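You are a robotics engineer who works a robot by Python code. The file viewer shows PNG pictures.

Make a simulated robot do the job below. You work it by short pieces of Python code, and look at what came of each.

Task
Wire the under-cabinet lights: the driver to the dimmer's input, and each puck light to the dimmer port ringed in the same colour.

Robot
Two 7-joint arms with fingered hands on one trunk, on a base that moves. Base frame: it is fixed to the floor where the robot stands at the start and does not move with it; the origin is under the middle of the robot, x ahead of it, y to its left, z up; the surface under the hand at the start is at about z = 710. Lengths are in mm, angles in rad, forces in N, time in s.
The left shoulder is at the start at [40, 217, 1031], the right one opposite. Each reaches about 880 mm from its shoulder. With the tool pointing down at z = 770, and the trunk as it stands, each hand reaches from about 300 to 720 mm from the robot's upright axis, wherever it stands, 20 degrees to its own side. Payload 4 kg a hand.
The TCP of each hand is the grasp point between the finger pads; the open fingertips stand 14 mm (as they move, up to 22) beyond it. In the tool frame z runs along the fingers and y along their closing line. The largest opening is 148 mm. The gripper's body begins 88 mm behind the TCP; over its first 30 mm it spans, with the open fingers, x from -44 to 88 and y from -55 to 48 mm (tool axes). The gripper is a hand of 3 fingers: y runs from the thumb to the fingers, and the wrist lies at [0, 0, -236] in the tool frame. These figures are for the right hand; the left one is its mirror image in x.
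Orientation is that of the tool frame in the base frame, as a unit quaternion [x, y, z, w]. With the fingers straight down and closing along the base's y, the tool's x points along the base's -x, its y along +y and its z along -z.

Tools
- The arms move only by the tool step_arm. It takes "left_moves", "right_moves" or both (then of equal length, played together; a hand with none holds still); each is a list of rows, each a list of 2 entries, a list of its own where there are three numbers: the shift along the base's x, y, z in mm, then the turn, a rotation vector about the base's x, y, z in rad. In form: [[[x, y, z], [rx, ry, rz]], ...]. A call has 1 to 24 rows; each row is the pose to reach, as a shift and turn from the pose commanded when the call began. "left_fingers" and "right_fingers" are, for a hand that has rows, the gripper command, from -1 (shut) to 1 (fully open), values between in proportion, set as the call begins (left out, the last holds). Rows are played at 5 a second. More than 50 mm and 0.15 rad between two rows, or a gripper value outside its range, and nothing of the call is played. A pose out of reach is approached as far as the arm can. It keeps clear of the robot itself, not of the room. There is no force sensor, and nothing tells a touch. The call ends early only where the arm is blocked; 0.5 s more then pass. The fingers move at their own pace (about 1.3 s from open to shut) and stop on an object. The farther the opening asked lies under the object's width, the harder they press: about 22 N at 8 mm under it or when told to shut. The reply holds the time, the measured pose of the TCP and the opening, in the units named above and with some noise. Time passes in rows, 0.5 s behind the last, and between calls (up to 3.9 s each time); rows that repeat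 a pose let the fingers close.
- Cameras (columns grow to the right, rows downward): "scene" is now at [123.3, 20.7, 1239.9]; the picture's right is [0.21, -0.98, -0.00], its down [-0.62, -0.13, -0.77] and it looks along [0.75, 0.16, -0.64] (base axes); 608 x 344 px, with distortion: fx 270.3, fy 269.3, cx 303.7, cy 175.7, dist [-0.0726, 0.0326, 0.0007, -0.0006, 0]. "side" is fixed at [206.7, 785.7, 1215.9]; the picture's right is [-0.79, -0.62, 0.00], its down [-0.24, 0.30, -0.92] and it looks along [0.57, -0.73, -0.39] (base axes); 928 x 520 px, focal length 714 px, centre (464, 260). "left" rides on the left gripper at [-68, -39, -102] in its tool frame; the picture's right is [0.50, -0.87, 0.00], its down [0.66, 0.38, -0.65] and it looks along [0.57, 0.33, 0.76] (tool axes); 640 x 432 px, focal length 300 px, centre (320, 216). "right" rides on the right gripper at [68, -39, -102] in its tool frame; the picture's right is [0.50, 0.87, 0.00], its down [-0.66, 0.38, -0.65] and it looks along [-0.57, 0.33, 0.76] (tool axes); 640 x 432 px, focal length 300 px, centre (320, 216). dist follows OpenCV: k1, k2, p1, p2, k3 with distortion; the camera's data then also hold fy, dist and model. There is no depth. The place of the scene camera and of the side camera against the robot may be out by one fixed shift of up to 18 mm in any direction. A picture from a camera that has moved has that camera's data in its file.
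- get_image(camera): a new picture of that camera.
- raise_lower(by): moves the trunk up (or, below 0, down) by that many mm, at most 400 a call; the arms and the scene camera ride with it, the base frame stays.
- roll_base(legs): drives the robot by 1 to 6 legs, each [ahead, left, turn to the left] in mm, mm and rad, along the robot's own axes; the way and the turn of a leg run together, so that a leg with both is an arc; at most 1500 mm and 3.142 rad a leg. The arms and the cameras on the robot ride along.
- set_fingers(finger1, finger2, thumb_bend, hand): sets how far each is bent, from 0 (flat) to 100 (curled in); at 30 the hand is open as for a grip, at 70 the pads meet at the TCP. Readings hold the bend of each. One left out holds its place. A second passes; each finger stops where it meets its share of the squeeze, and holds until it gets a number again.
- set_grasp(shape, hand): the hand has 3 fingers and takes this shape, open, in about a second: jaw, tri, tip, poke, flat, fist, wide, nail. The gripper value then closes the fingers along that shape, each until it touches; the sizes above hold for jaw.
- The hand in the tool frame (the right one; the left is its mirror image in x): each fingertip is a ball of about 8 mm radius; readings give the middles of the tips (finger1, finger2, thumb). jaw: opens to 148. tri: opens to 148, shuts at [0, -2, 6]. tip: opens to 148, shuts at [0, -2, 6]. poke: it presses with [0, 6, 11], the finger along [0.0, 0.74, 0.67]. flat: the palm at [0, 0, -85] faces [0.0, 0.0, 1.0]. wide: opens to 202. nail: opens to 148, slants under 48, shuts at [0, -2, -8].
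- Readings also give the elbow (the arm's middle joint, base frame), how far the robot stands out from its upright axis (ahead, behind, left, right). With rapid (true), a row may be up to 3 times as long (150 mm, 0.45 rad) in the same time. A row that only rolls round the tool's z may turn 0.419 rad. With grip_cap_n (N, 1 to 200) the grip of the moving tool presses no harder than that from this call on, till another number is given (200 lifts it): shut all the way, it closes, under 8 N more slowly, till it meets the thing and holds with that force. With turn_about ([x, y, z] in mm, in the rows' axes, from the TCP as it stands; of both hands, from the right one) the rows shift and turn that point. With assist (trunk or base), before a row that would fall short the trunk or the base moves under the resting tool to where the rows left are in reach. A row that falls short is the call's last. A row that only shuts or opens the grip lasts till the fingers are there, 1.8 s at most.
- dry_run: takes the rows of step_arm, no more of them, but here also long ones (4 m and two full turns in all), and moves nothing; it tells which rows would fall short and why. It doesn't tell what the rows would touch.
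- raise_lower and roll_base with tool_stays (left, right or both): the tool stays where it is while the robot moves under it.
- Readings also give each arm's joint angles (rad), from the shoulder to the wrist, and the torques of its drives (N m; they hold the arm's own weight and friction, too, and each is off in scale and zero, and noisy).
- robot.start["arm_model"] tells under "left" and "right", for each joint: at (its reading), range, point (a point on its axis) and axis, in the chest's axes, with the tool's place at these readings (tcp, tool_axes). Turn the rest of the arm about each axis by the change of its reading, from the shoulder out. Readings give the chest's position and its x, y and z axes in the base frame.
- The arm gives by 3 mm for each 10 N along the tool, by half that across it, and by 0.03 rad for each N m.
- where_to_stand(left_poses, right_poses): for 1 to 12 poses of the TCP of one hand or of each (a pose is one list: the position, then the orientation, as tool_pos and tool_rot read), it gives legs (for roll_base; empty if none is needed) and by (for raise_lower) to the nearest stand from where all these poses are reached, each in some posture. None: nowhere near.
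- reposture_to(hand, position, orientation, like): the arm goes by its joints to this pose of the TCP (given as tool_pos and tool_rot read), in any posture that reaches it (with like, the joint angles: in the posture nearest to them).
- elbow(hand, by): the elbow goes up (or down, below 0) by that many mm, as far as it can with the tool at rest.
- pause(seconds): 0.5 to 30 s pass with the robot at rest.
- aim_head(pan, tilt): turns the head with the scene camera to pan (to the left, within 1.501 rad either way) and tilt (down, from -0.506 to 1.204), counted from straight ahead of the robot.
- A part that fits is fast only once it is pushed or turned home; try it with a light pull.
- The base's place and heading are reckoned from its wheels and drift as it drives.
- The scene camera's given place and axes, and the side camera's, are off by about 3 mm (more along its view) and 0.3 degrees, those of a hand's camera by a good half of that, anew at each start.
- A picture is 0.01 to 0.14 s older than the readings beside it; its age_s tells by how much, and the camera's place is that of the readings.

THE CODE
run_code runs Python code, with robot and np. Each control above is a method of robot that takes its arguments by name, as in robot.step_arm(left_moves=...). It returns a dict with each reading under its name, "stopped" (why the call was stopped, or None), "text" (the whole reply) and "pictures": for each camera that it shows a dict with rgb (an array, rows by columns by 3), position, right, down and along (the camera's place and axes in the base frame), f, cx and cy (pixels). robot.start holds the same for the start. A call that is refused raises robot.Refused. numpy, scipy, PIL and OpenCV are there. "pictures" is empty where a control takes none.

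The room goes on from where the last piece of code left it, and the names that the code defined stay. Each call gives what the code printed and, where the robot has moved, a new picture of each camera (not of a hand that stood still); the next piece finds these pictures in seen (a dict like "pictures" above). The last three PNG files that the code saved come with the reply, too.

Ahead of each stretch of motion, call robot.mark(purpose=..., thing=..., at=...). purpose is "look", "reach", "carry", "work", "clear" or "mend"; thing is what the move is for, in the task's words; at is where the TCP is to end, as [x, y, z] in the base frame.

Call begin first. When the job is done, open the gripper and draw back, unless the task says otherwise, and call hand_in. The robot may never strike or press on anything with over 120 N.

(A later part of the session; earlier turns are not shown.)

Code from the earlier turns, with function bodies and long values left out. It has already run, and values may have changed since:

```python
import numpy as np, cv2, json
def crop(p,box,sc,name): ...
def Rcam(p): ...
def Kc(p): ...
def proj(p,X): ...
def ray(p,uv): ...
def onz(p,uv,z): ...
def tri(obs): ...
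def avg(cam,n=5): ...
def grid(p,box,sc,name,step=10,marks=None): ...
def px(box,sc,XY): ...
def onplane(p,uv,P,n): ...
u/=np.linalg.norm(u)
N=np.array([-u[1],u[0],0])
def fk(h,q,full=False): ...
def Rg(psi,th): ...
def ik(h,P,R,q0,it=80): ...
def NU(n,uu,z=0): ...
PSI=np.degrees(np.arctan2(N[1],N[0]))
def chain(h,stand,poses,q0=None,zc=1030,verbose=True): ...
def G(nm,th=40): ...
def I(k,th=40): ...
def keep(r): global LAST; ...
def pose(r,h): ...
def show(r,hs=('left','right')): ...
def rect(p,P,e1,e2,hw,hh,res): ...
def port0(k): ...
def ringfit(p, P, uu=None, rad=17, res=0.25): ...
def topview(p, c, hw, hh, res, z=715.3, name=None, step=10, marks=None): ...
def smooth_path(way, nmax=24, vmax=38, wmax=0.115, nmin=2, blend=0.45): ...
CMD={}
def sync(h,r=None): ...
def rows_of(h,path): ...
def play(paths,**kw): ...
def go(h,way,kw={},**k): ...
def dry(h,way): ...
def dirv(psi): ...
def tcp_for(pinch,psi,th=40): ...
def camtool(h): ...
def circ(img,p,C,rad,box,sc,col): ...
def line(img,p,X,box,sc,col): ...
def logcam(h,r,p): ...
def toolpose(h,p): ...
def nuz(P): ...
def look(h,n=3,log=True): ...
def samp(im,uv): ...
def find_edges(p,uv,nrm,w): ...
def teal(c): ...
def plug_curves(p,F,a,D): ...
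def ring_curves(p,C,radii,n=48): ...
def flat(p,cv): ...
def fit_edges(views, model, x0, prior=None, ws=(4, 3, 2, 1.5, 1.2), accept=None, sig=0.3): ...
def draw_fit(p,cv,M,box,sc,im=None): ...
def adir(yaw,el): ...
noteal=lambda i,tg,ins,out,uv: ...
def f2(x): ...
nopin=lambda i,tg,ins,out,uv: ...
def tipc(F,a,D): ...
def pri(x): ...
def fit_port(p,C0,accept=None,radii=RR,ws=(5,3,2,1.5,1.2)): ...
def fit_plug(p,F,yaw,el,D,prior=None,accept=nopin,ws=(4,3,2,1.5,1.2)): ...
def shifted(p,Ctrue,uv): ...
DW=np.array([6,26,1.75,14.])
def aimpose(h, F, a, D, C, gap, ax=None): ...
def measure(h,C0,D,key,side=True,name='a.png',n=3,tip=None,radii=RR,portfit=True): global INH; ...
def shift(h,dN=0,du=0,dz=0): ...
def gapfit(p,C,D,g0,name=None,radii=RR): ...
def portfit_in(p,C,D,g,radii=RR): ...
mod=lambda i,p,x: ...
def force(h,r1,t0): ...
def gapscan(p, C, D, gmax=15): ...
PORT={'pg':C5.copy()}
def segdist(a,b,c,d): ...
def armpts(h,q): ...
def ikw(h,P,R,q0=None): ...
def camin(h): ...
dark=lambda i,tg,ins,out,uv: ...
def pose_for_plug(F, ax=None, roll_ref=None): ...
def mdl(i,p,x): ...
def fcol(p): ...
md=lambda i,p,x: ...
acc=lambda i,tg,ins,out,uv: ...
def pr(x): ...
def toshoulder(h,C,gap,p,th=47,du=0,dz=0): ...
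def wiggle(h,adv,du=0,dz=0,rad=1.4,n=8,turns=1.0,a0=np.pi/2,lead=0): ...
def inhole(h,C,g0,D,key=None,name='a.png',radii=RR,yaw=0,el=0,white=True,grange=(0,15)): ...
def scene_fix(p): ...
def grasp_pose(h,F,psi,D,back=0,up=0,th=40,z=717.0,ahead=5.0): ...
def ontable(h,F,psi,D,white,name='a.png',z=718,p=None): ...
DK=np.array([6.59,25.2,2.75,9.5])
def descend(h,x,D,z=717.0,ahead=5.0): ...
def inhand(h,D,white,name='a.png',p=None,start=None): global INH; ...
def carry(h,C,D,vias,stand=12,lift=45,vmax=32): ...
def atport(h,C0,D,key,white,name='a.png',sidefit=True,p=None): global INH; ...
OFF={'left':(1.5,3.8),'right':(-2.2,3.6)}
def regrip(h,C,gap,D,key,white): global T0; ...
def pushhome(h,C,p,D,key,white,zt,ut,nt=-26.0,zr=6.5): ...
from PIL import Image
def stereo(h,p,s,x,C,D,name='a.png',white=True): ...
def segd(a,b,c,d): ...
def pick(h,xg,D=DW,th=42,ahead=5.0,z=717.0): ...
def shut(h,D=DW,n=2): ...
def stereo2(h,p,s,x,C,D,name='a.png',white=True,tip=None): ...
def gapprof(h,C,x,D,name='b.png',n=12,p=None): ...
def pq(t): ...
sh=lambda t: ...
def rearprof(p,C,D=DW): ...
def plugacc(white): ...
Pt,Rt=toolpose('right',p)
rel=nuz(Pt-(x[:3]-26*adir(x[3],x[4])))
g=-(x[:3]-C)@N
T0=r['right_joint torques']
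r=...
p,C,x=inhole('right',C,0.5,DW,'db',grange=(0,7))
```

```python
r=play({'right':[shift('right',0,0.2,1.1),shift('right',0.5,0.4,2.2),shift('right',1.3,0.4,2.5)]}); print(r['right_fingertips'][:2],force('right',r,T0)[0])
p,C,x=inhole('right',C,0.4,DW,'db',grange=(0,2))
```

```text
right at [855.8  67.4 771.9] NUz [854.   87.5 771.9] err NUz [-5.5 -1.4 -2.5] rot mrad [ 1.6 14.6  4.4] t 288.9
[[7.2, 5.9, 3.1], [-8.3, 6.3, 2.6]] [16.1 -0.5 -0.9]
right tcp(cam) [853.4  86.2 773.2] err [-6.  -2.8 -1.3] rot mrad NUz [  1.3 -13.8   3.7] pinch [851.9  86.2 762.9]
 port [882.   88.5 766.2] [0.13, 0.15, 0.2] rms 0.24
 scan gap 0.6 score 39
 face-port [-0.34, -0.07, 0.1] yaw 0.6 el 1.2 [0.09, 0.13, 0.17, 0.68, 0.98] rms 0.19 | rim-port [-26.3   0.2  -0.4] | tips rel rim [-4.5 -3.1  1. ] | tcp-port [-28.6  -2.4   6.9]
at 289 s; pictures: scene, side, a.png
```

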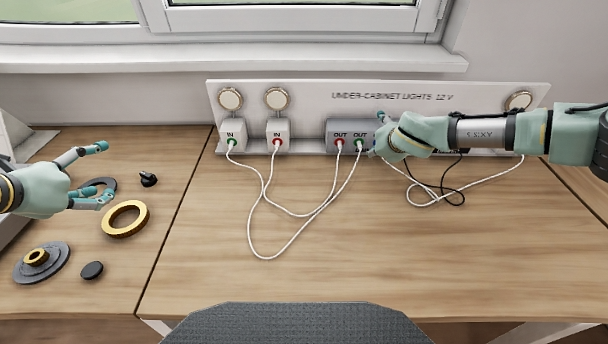

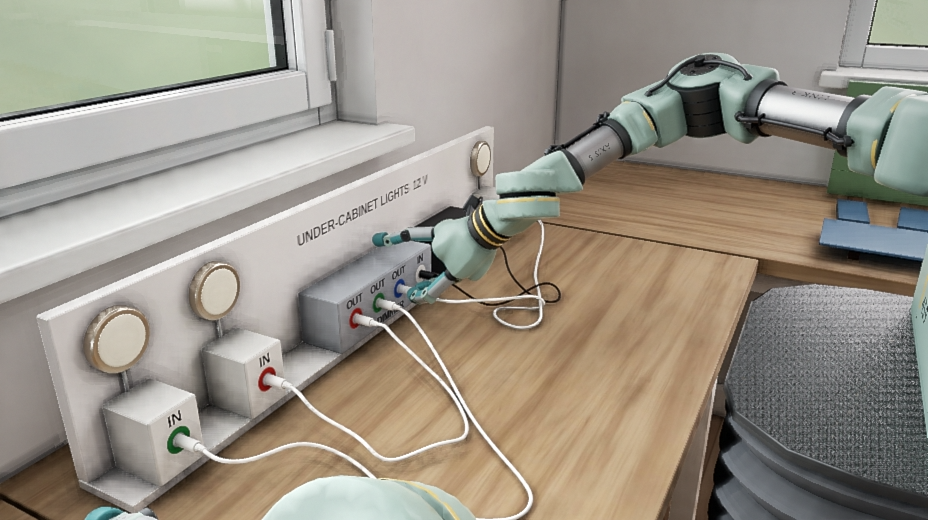

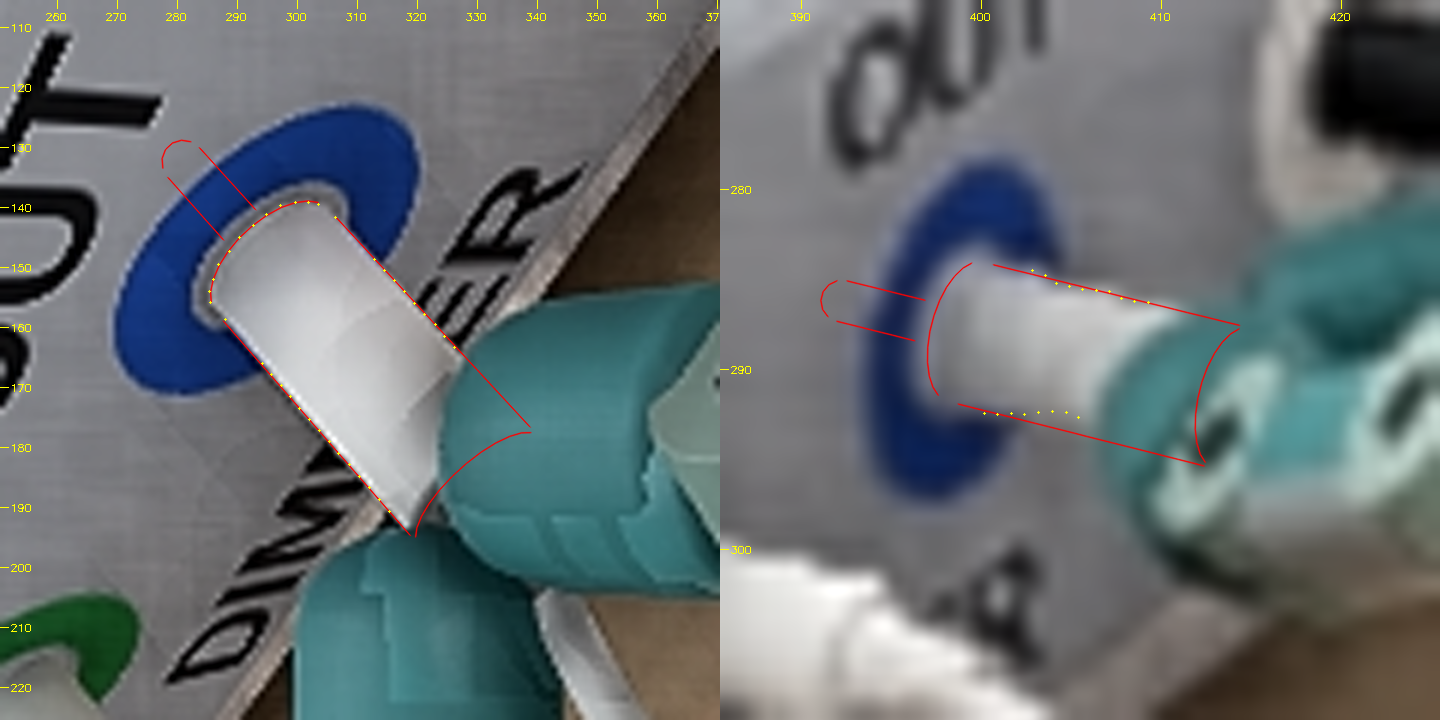

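```python
robot.mark(purpose='clear',thing="plug in the dimmer's blue port",at=(CMD['right'][0]+NU(-10,0,55)).tolist())
r=keep(robot.set_fingers(finger1=63.5,finger2=63.5,hand='right'))
p,C,x=inhole('right',C,0.4,DW,'db',grange=(0,2))
PORT['db']=C.copy()
p=avg('right',8); ims=[]
for k,du,D in [('dr',-111,DW),('dg',-55.5,DW),('db',0,DW),('di',61.5,DK)]:
    Ck=C+du*u
    if k in('dr','dg'): Ck=portfit_in(p,Ck,D,0.2)
    c=proj(p,Ck-13*N).round().astype(int); w=45 if k!='di' else 65; box=(c[0]-w,max(c[1]-w,0),c[0]+w,max(c[1]-w,0)+2*w)
    im=draw_fit(p,[c_ for c_ in plug_curves(p,Ck,N,D) if c_[0] in('front','body','rear')],None,box,6)
    ims.append(cv2.resize(im,(480,480),interpolation=cv2.INTER_AREA))
Image.fromarray(np.vstack([np.hstack(ims[:2]),np.hstack(ims[2:])])).save('b.png')
```

```text
right tcp(cam) [860.   88.1 774.1] err [ 0.6 -0.8 -0.3] rot mrad NUz [ 2.  -2.9  3.8] pinch [858.6  88.1 763.9]
 port [882.2  90.2 765.1] [0.12, 0.14, 0.2] rms 0.20
 scan gap 0.4 score 35
 face-port [-0.23, -0.02, 0.04] yaw 0.3 el 0.2 [0.08, 0.13, 0.18, 0.45, 0.65] rms 0.16 | rim-port [-26.2   0.1  -0. ] | tips rel rim [ 1.3 -2.6 -2.7] | tcp-port [-22.2  -2.1   9. ]
 port [883.2 -20.  764.4] [0.09, 0.36, 0.22] rms 0.16
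 port [882.8  35.1 764.6] [0.11, 0.27, 0.22] rms 0.14
at 290 s; pictures: scene, right, side, a.png, b.png
```

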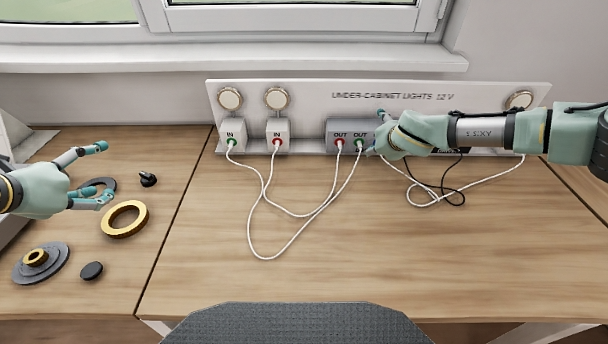

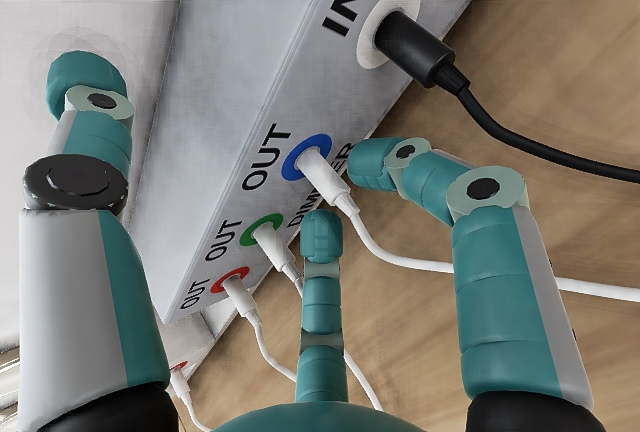

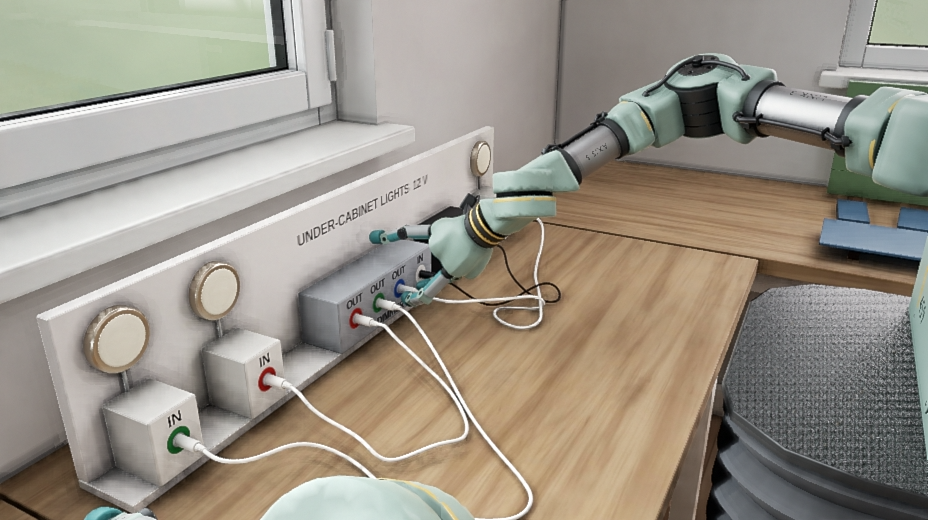

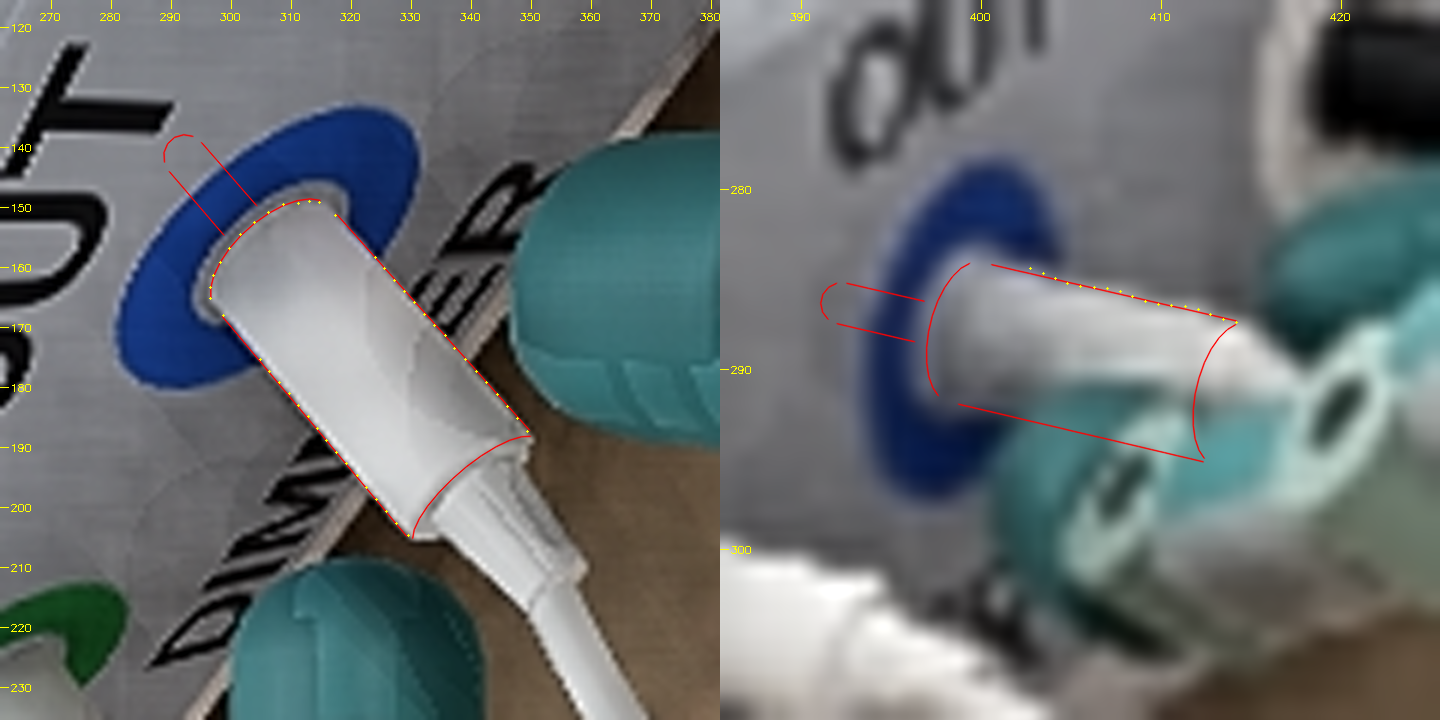

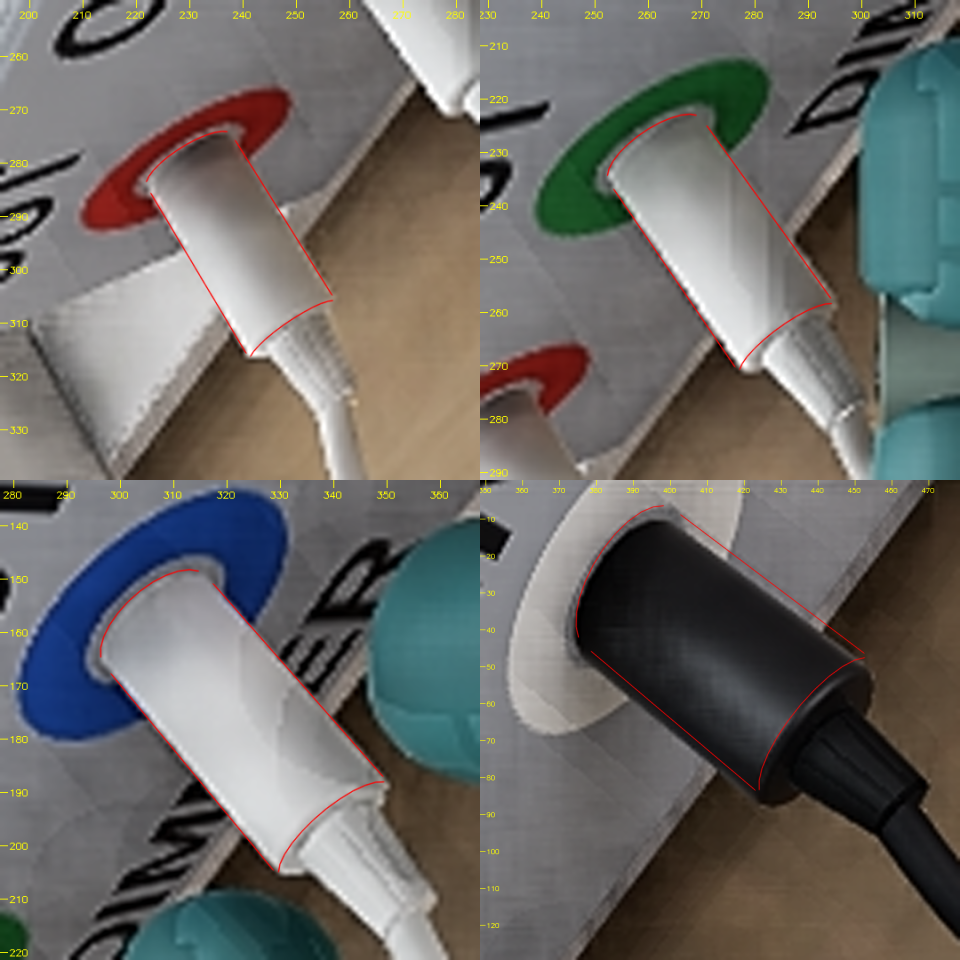

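```python
print(CMD)
print(PSI)
print(shift('right',-10,0,55))
print(tcp_for(NU(700,260,890),PSI,45))
print({k:(v if not isinstance(v,dict) else list(v.keys())) for k,v in PORT.items()})
from PIL import Image
for c in ('scene','side','right'):
    r=robot.get_image(camera=c)
    p=r['pictures'][c]
    Image.fromarray(p['rgb']).save(f'/tmp/{c}_now.png')
```

```text
{'left': (array([530.8, 647.3, 841. ]), array([[-0. , -0.7,  0.7],
       [-1. ,  0. , -0. ],
       [ 0. , -0.7, -0.7]])), 'right': (array([861.4,  67. , 774.4]), array([[ 0.2, -0.7,  0.7],
       [-1. , -0.1,  0.1],
       [ 0. , -0.7, -0.7]]))}
10.354001790596817
(array([851.6,  65.2, 829.4]), array([[ 0.2, -0.7,  0.7],
       [-1. , -0.1,  0.1],
       [ 0. , -0.7, -0.7]]))
(array([ 737. , -129.7,  900.2]), array([[ 0.2, -0.7,  0.7],
       [-1. , -0.1,  0.1],
       [ 0. , -0.7, -0.7]]))
{'pg': array([814.3, 485.1, 764.3]), 'di': array([896.8,  12.2, 764.5]), 'dv': array([ 922.9, -140. ,  763.9]), 'dg': array([878.2, 130.4, 764.6]), 'dr': array([866.9, 179.9, 764.1]), 'pb': array([ 954.1, -317.7,  764.7]), 'pr': array([835.2, 350.8, 765. ]), 'db': array([884. ,  69.8, 765.1])}
at 290 s; pictures: scene_now.png, side_now.png, right_now.png
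```

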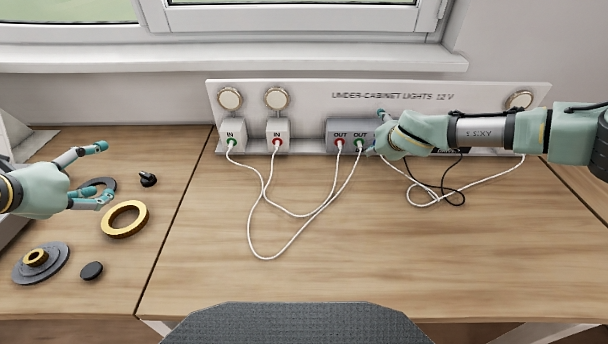

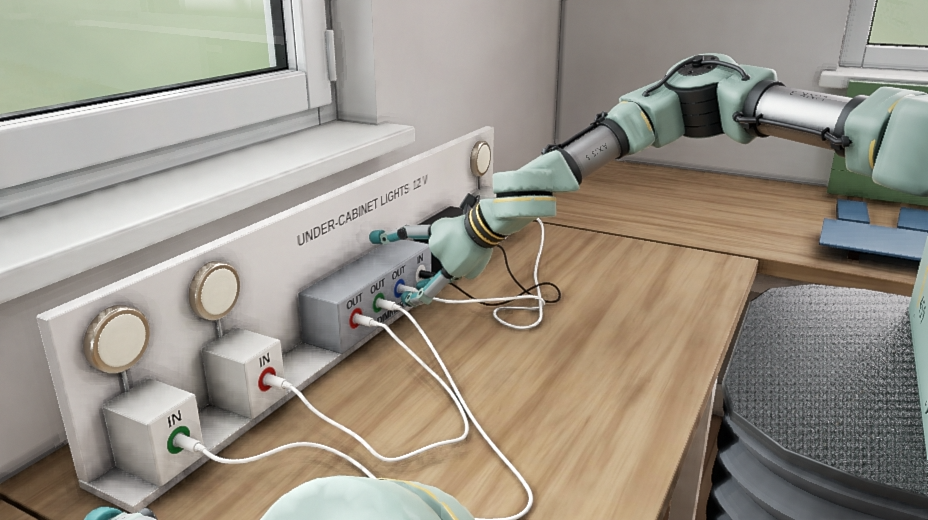

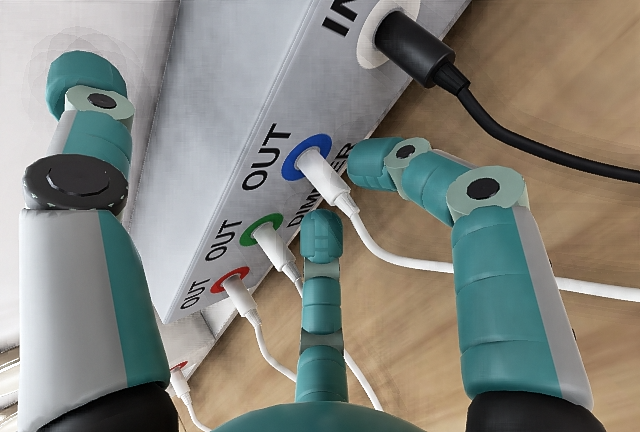

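```python
way=[shift('right',-10,0,55), tcp_for(NU(700,260,890),PSI,45)]
dry('right',way)
```

```text
every row is in reach
right fingertips at the last pose, as now bent (base frame): [[737.0, -146.0, 888.0], [731.0, -111.0, 888.0], [801.0, -116.0, 958.0]]
at 290 s; pictures: scene, side
```

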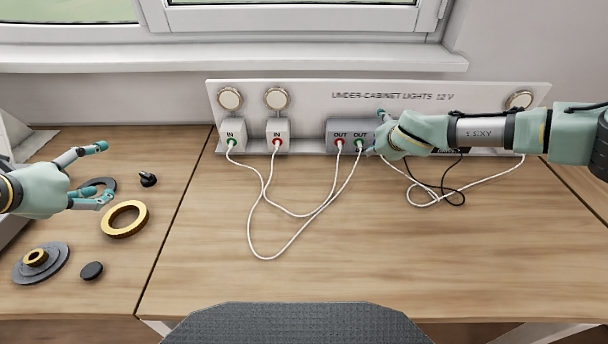

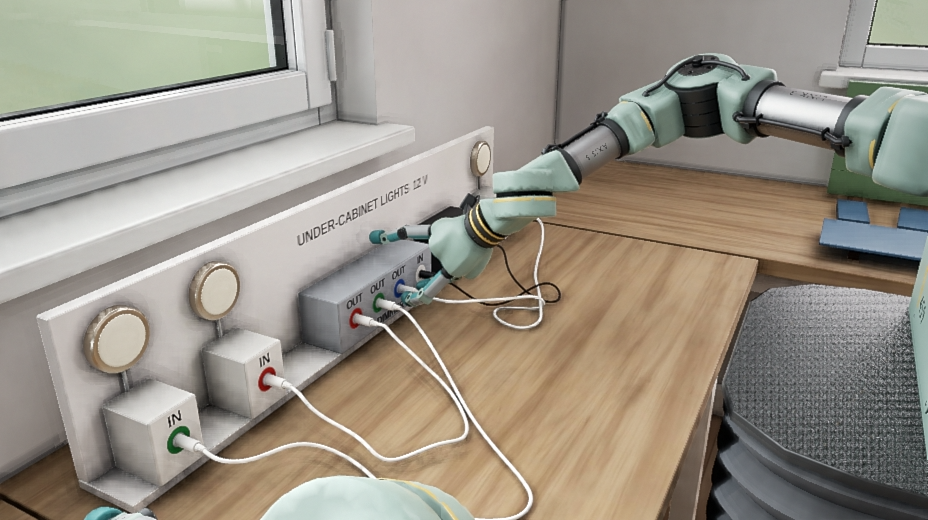

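```python
robot.mark(purpose='clear',thing='plug in the blue dimmer port',at=[float(v) for v in way[-1][0]])
r=go('right',way,vmax=38)
print(r['text'] if isinstance(r,dict) else r)
```

```text
right at [ 736.7 -128.5  899.8] NUz [701.6 258.8 899.8] err NUz [-0.1 -1.2 -0.4] rot mrad [ 2.2  4.5 -1.8] t 292.7
t: 292.7
left_tool_pos: [531.0, 646.8, 841.5]
left_tool_rot: [0.649, -0.648, 0.281, -0.283]
left_gripper_width: 79.9
left_shape: fingers
left_bend: [63.0, 63.0, 34.0]
left_fingertips: [[-17.6, 11.6, 5.2], [18.8, 10.8, 5.9], [-0.5, -82.3, 4.7]]
left_joint angles: [1.993, 1.56, -2.119, 2.196, -2.361, 0.883, 0.456]
left_joint torques: [6.68, -6.72, 6.61, -0.78, -0.53, -0.51, -0.01]
left_elbow: [94.2, 738.7, 1035.7]
right_tool_pos: [736.7, -128.5, 899.8]
right_tool_rot: [0.709, -0.593, 0.243, -0.293]
right_gripper_width: 84.1
right_shape: fingers
right_bend: [63.0, 63.0, 30.0]
right_fingertips: [[17.8, 10.4, 6.5], [-18.5, 10.4, 5.6], [0.7, -87.3, 4.4]]
right_joint angles: [2.147, 1.281, -2.147, 2.098, -2.393, 1.124, 0.702]
right_joint torques: [9.2, -7.46, 8.91, -0.21, -0.31, -0.44, -0.1]
right_elbow: [382.3, -368.9, 1090.0]
right joints allow a turn about the tool's z of: [2.443, -3.84]
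trunk travel left (down, up): [-205.0, 301.0]
robot x, y, heading: [128.3, 154.7, 0.186]
stands out: [621.0, 276.0, 649.0, 633.0]
chest position: [131.7, 155.6, 1035.4]
chest axes: [[0.9832, 0.1827, -0.003], [-0.1827, 0.9832, -0.0002], [0.0029, 0.0008, 1.0]]
head pan, tilt: [-0.002, 0.78]
at 293 s; pictures: scene, right, side
```

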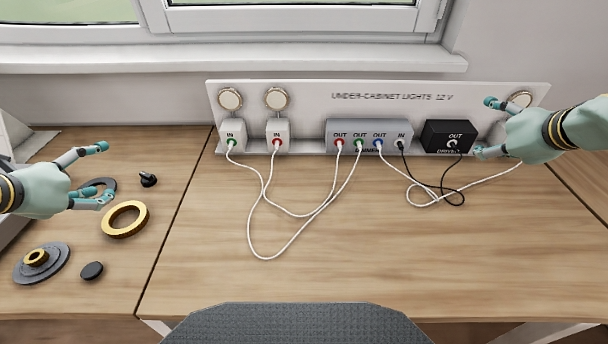

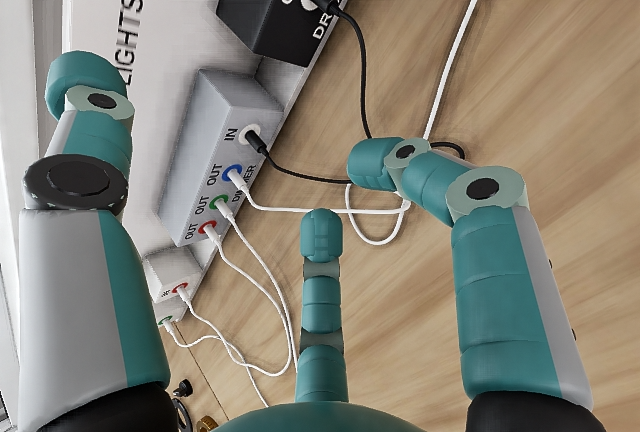

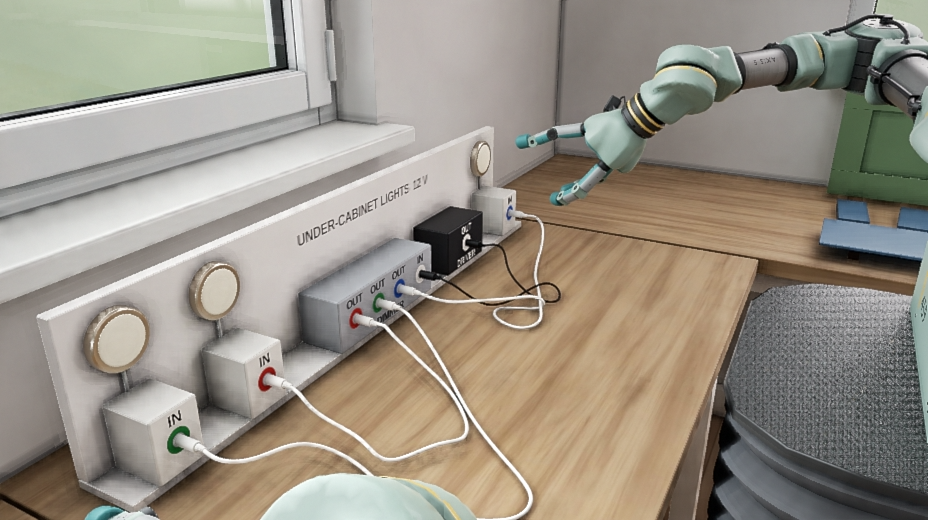

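```python
import cv2
def avgimg(cam,n=8):
    A=[robot.get_image(camera=cam)['pictures'][cam]['rgb'].astype(float) for _ in range(n)]
    return np.clip(np.mean(A,0),0,255).astype(np.uint8)
S=avgimg('scene'); D=avgimg('side'); Rr=avgimg('right')
def crop(im,box,s,name):
    x0,y0,x1,y1=box
    Image.fromarray(cv2.resize(im[y0:y1,x0:x1],None,fx=s,fy=s,interpolation=cv2.INTER_CUBIC)).save('/tmp/'+name)
crop(S,(200,110,410,275),6,'f_scene.png')
crop(D,(150,180,580,520),3,'f_side.png')
crop(Rr,(130,100,430,420),4,'f_right.png')
```

```text
at 293 s; pictures: f_scene.png, f_side.png, f_right.png
```

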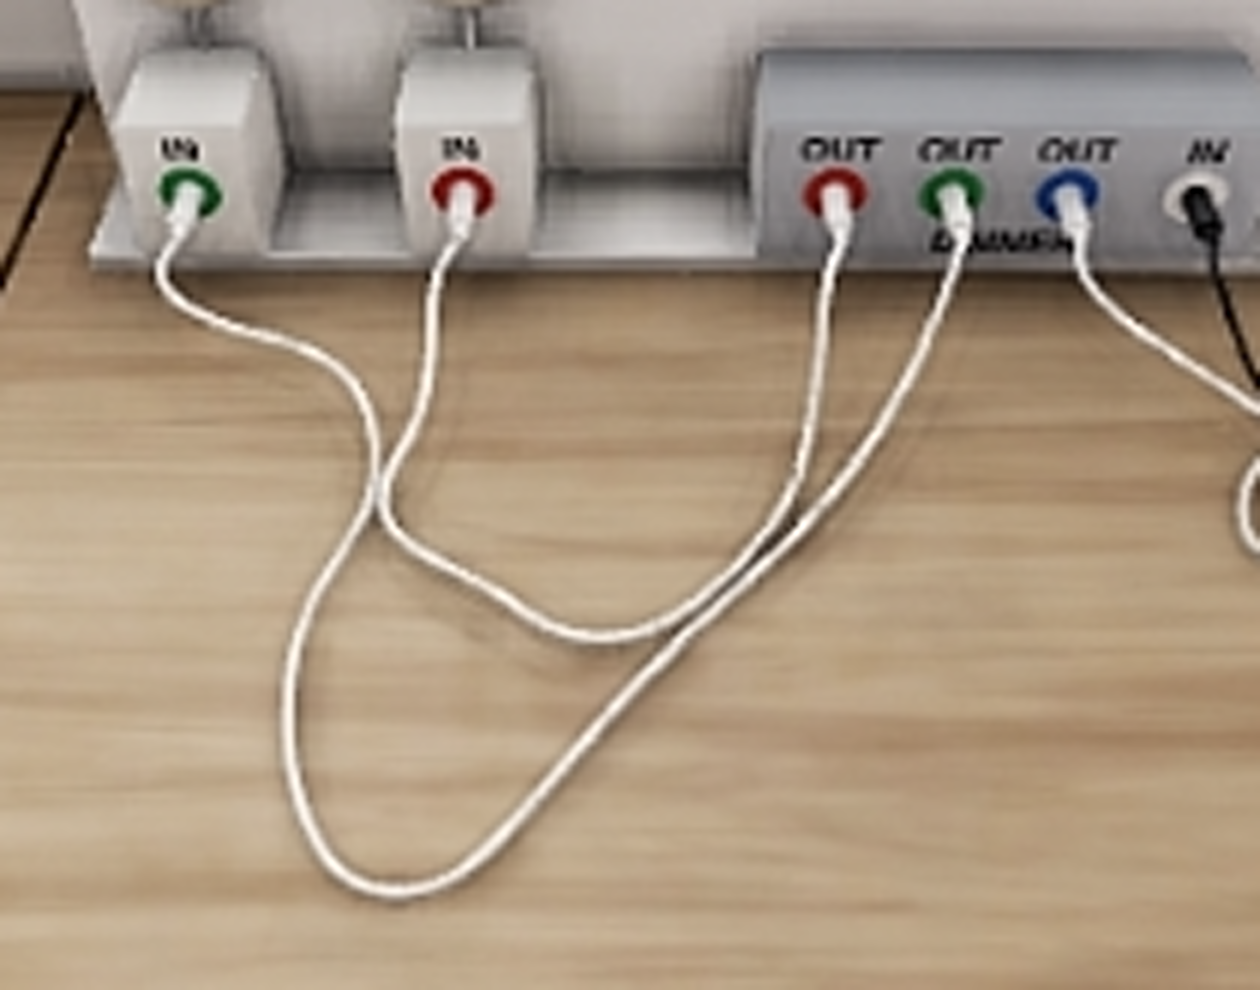

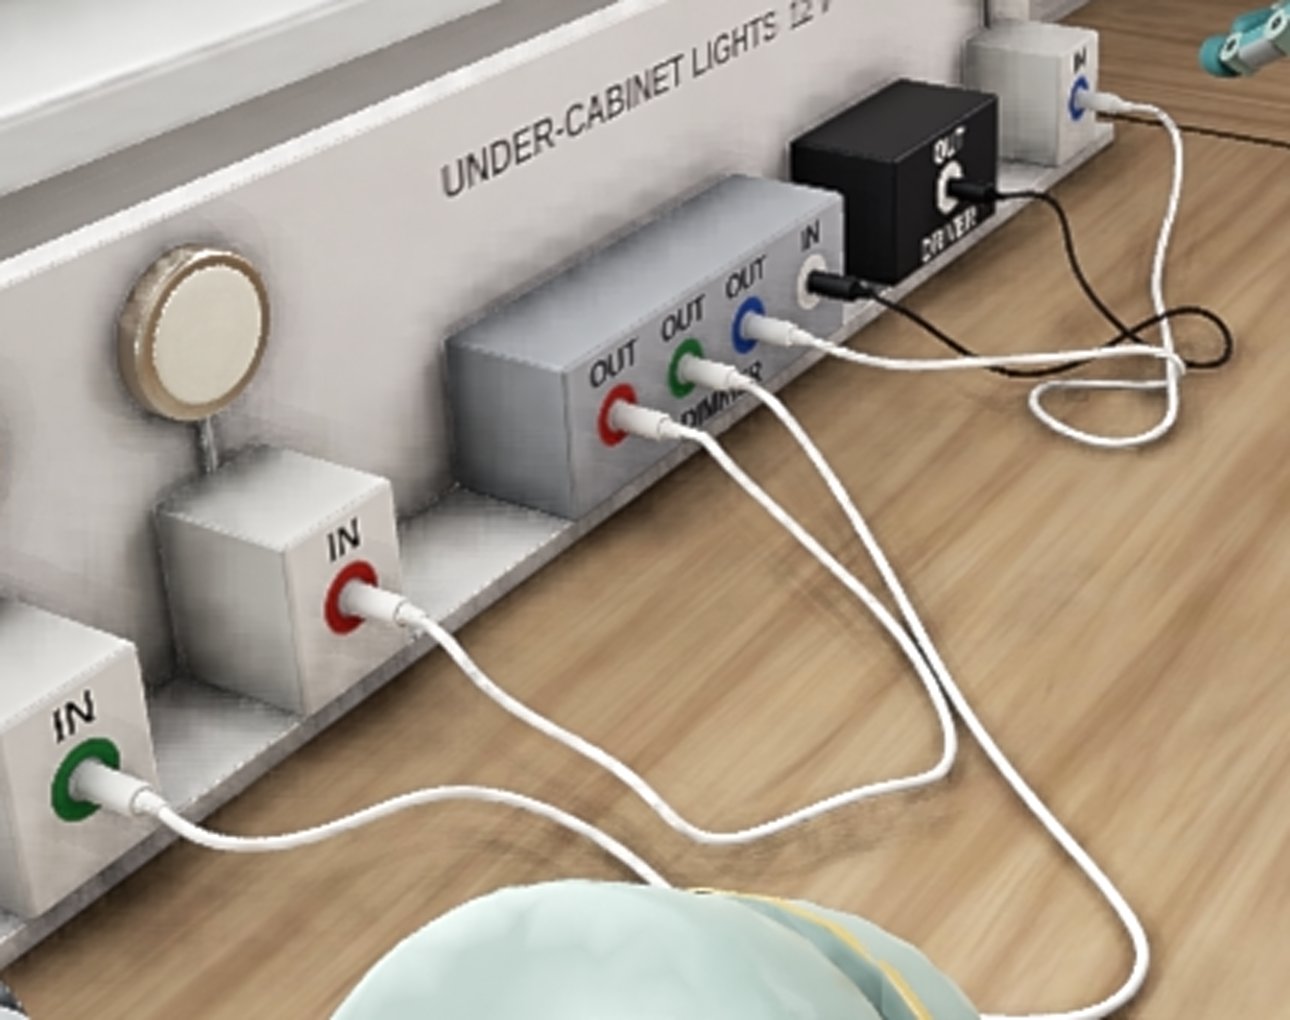

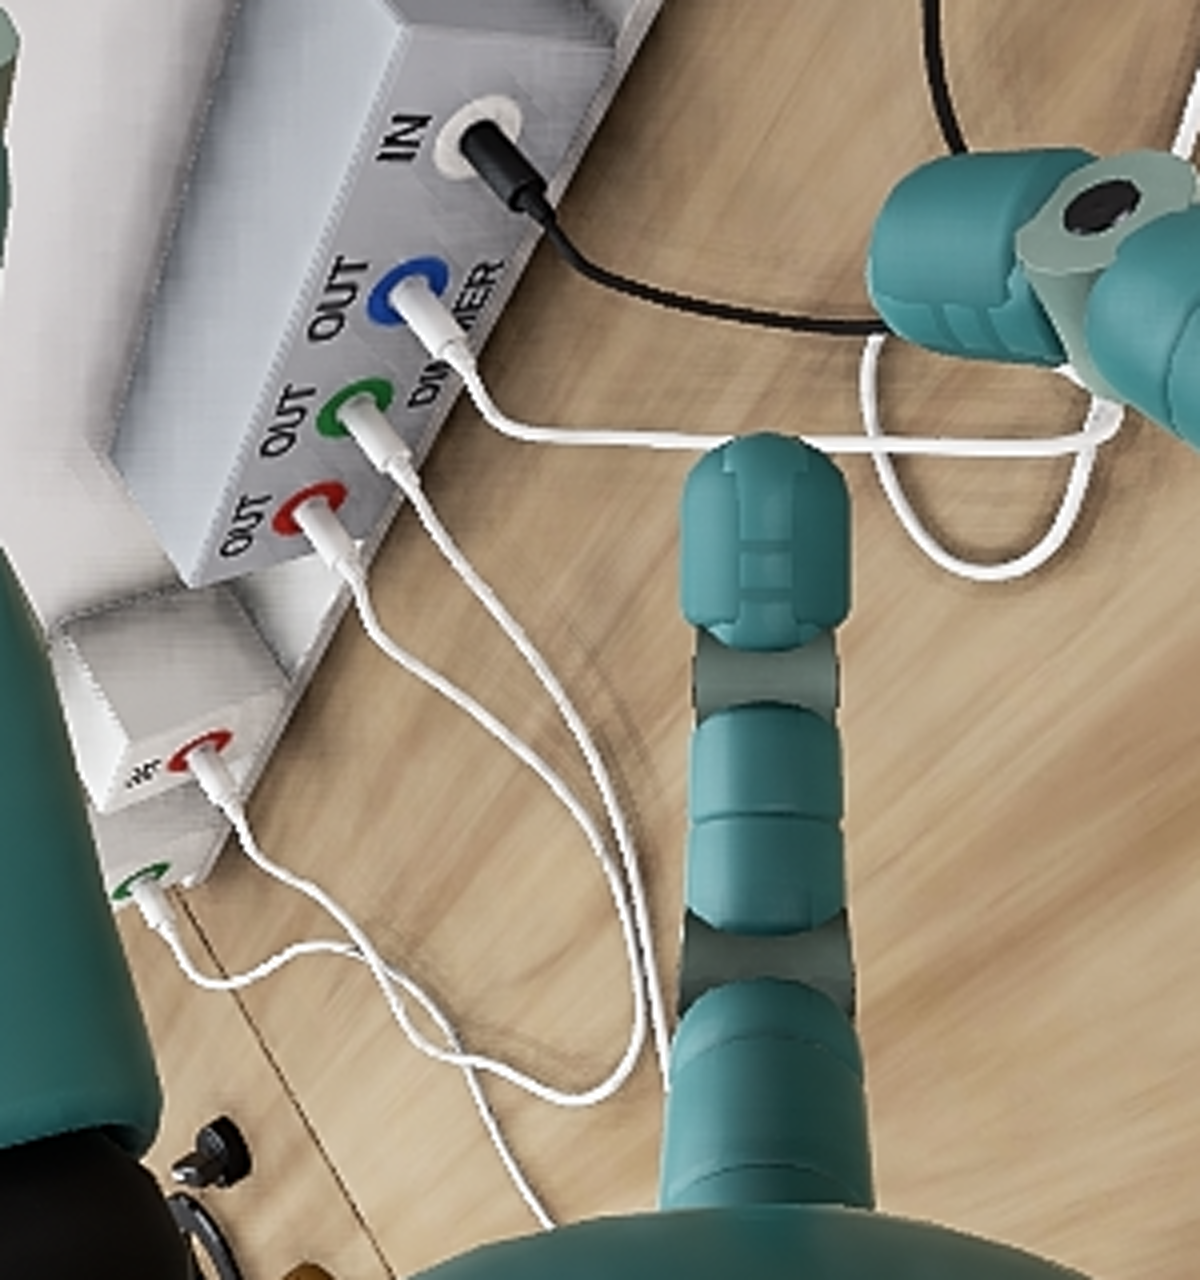

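```python
robot.mark(purpose='clear',thing='under-cabinet lights',at=[float(v) for v in CMD['right'][0]])
z=[[[0,0,0],[0,0,0]]]
r=robot.step_arm(left_moves=z,right_moves=z,left_fingers=1,right_fingers=1)
print(r['text'])
D2=avgimg('side')
crop(D2,(380,170,580,340),6,'f_side2.png')
print('side diff near ports',np.abs(D2[180:470,150:530].astype(int)-D[180:470,150:530]).mean())
```

```text
t: 293.5
left_tool_pos: [530.9, 646.7, 841.6]
left_tool_rot: [0.649, -0.648, 0.282, -0.283]
left_gripper_width: 138.5
left_shape: jaw
left_bend: [31.0, 32.0, 32.0]
left_fingertips: [[-68.6, 39.7, 6.2], [67.3, 38.2, 5.8], [0.2, -81.8, 5.7]]
left_joint angles: [1.993, 1.56, -2.117, 2.196, -2.361, 0.883, 0.456]
left_joint torques: [6.66, -6.46, 6.36, -0.88, -0.49, -0.53, 0.01]
left_elbow: [94.2, 738.7, 1035.7]
right_tool_pos: [736.7, -128.4, 899.4]
right_tool_rot: [0.71, -0.593, 0.243, -0.293]
right_gripper_width: 139.4
right_shape: jaw
right_bend: [30.0, 30.0, 33.0]
right_fingertips: [[70.9, 40.9, 5.5], [-71.2, 41.2, 5.7], [0.3, -80.5, 6.1]]
right_joint angles: [2.145, 1.281, -2.147, 2.098, -2.395, 1.122, 0.702]
right_joint torques: [9.57, -7.26, 9.18, -0.32, -0.28, -0.28, -0.06]
right_elbow: [382.3, -368.9, 1090.0]
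left joints allow a turn about the tool's z of: [3.316, -2.443]
right joints allow a turn about the tool's z of: [2.443, -3.84]
trunk travel left (down, up): [-205.0, 301.0]
robot x, y, heading: [128.3, 154.7, 0.186]
stands out: [619.0, 276.0, 649.0, 633.0]
chest position: [131.6, 155.5, 1035.4]
chest axes: [[0.9832, 0.1826, -0.0029], [-0.1826, 0.9832, -0.0002], [0.0028, 0.0007, 1.0]]
head pan, tilt: [-0.002, 0.78]
side diff near ports 1.3394555353901996
at 294 s; pictures: scene, right, left, side, f_side2.png
```

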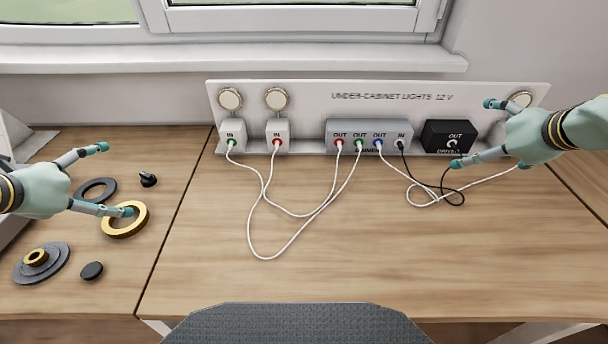

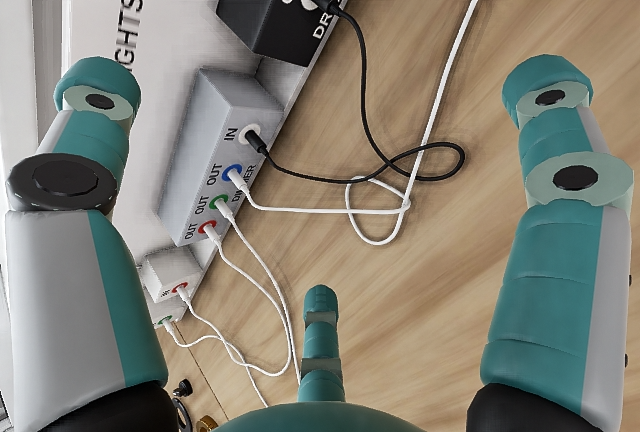

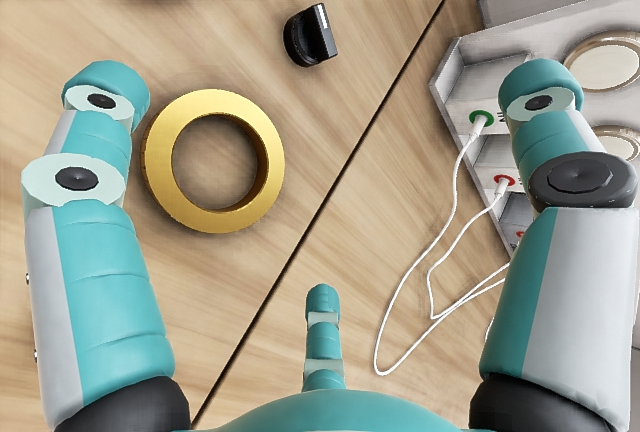

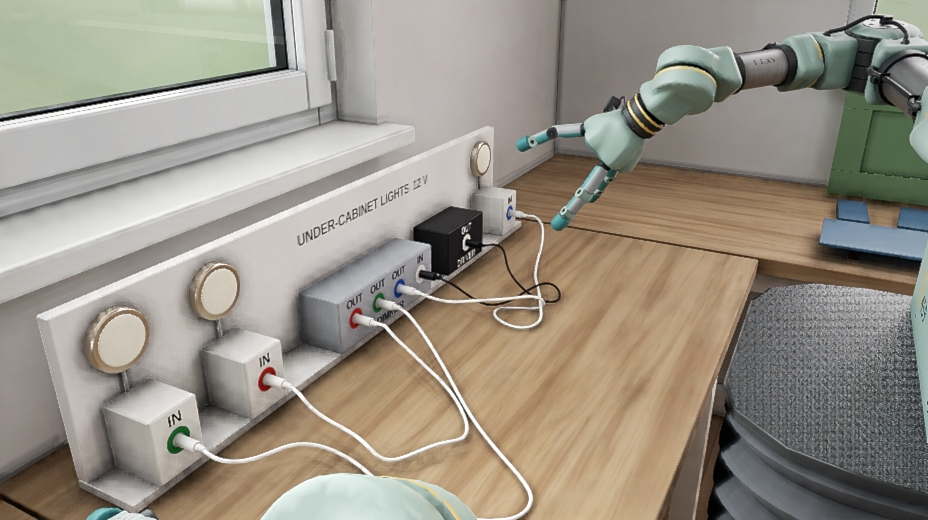

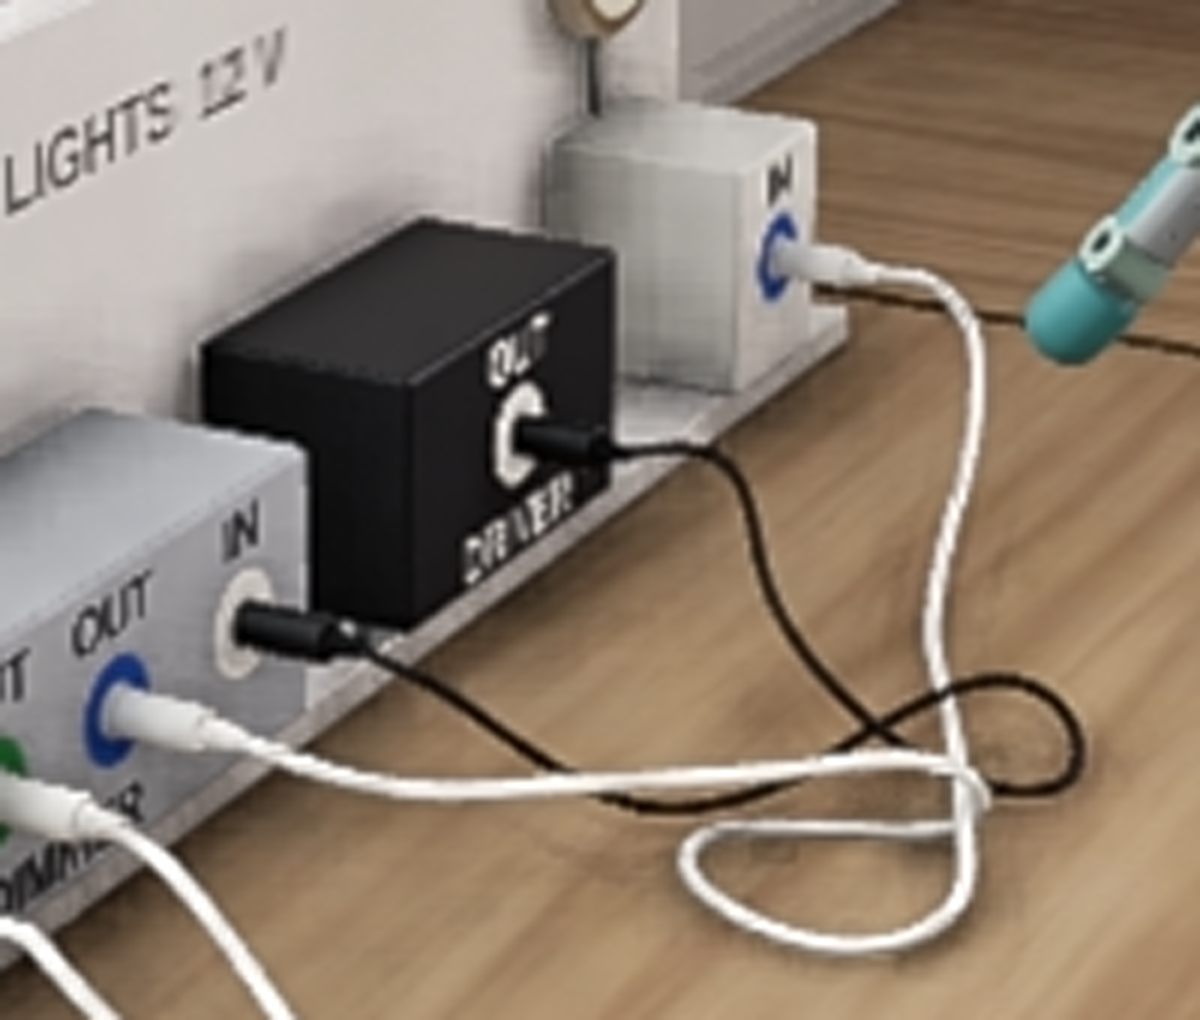

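Request:
hand_in()

```text
Handed in.
```

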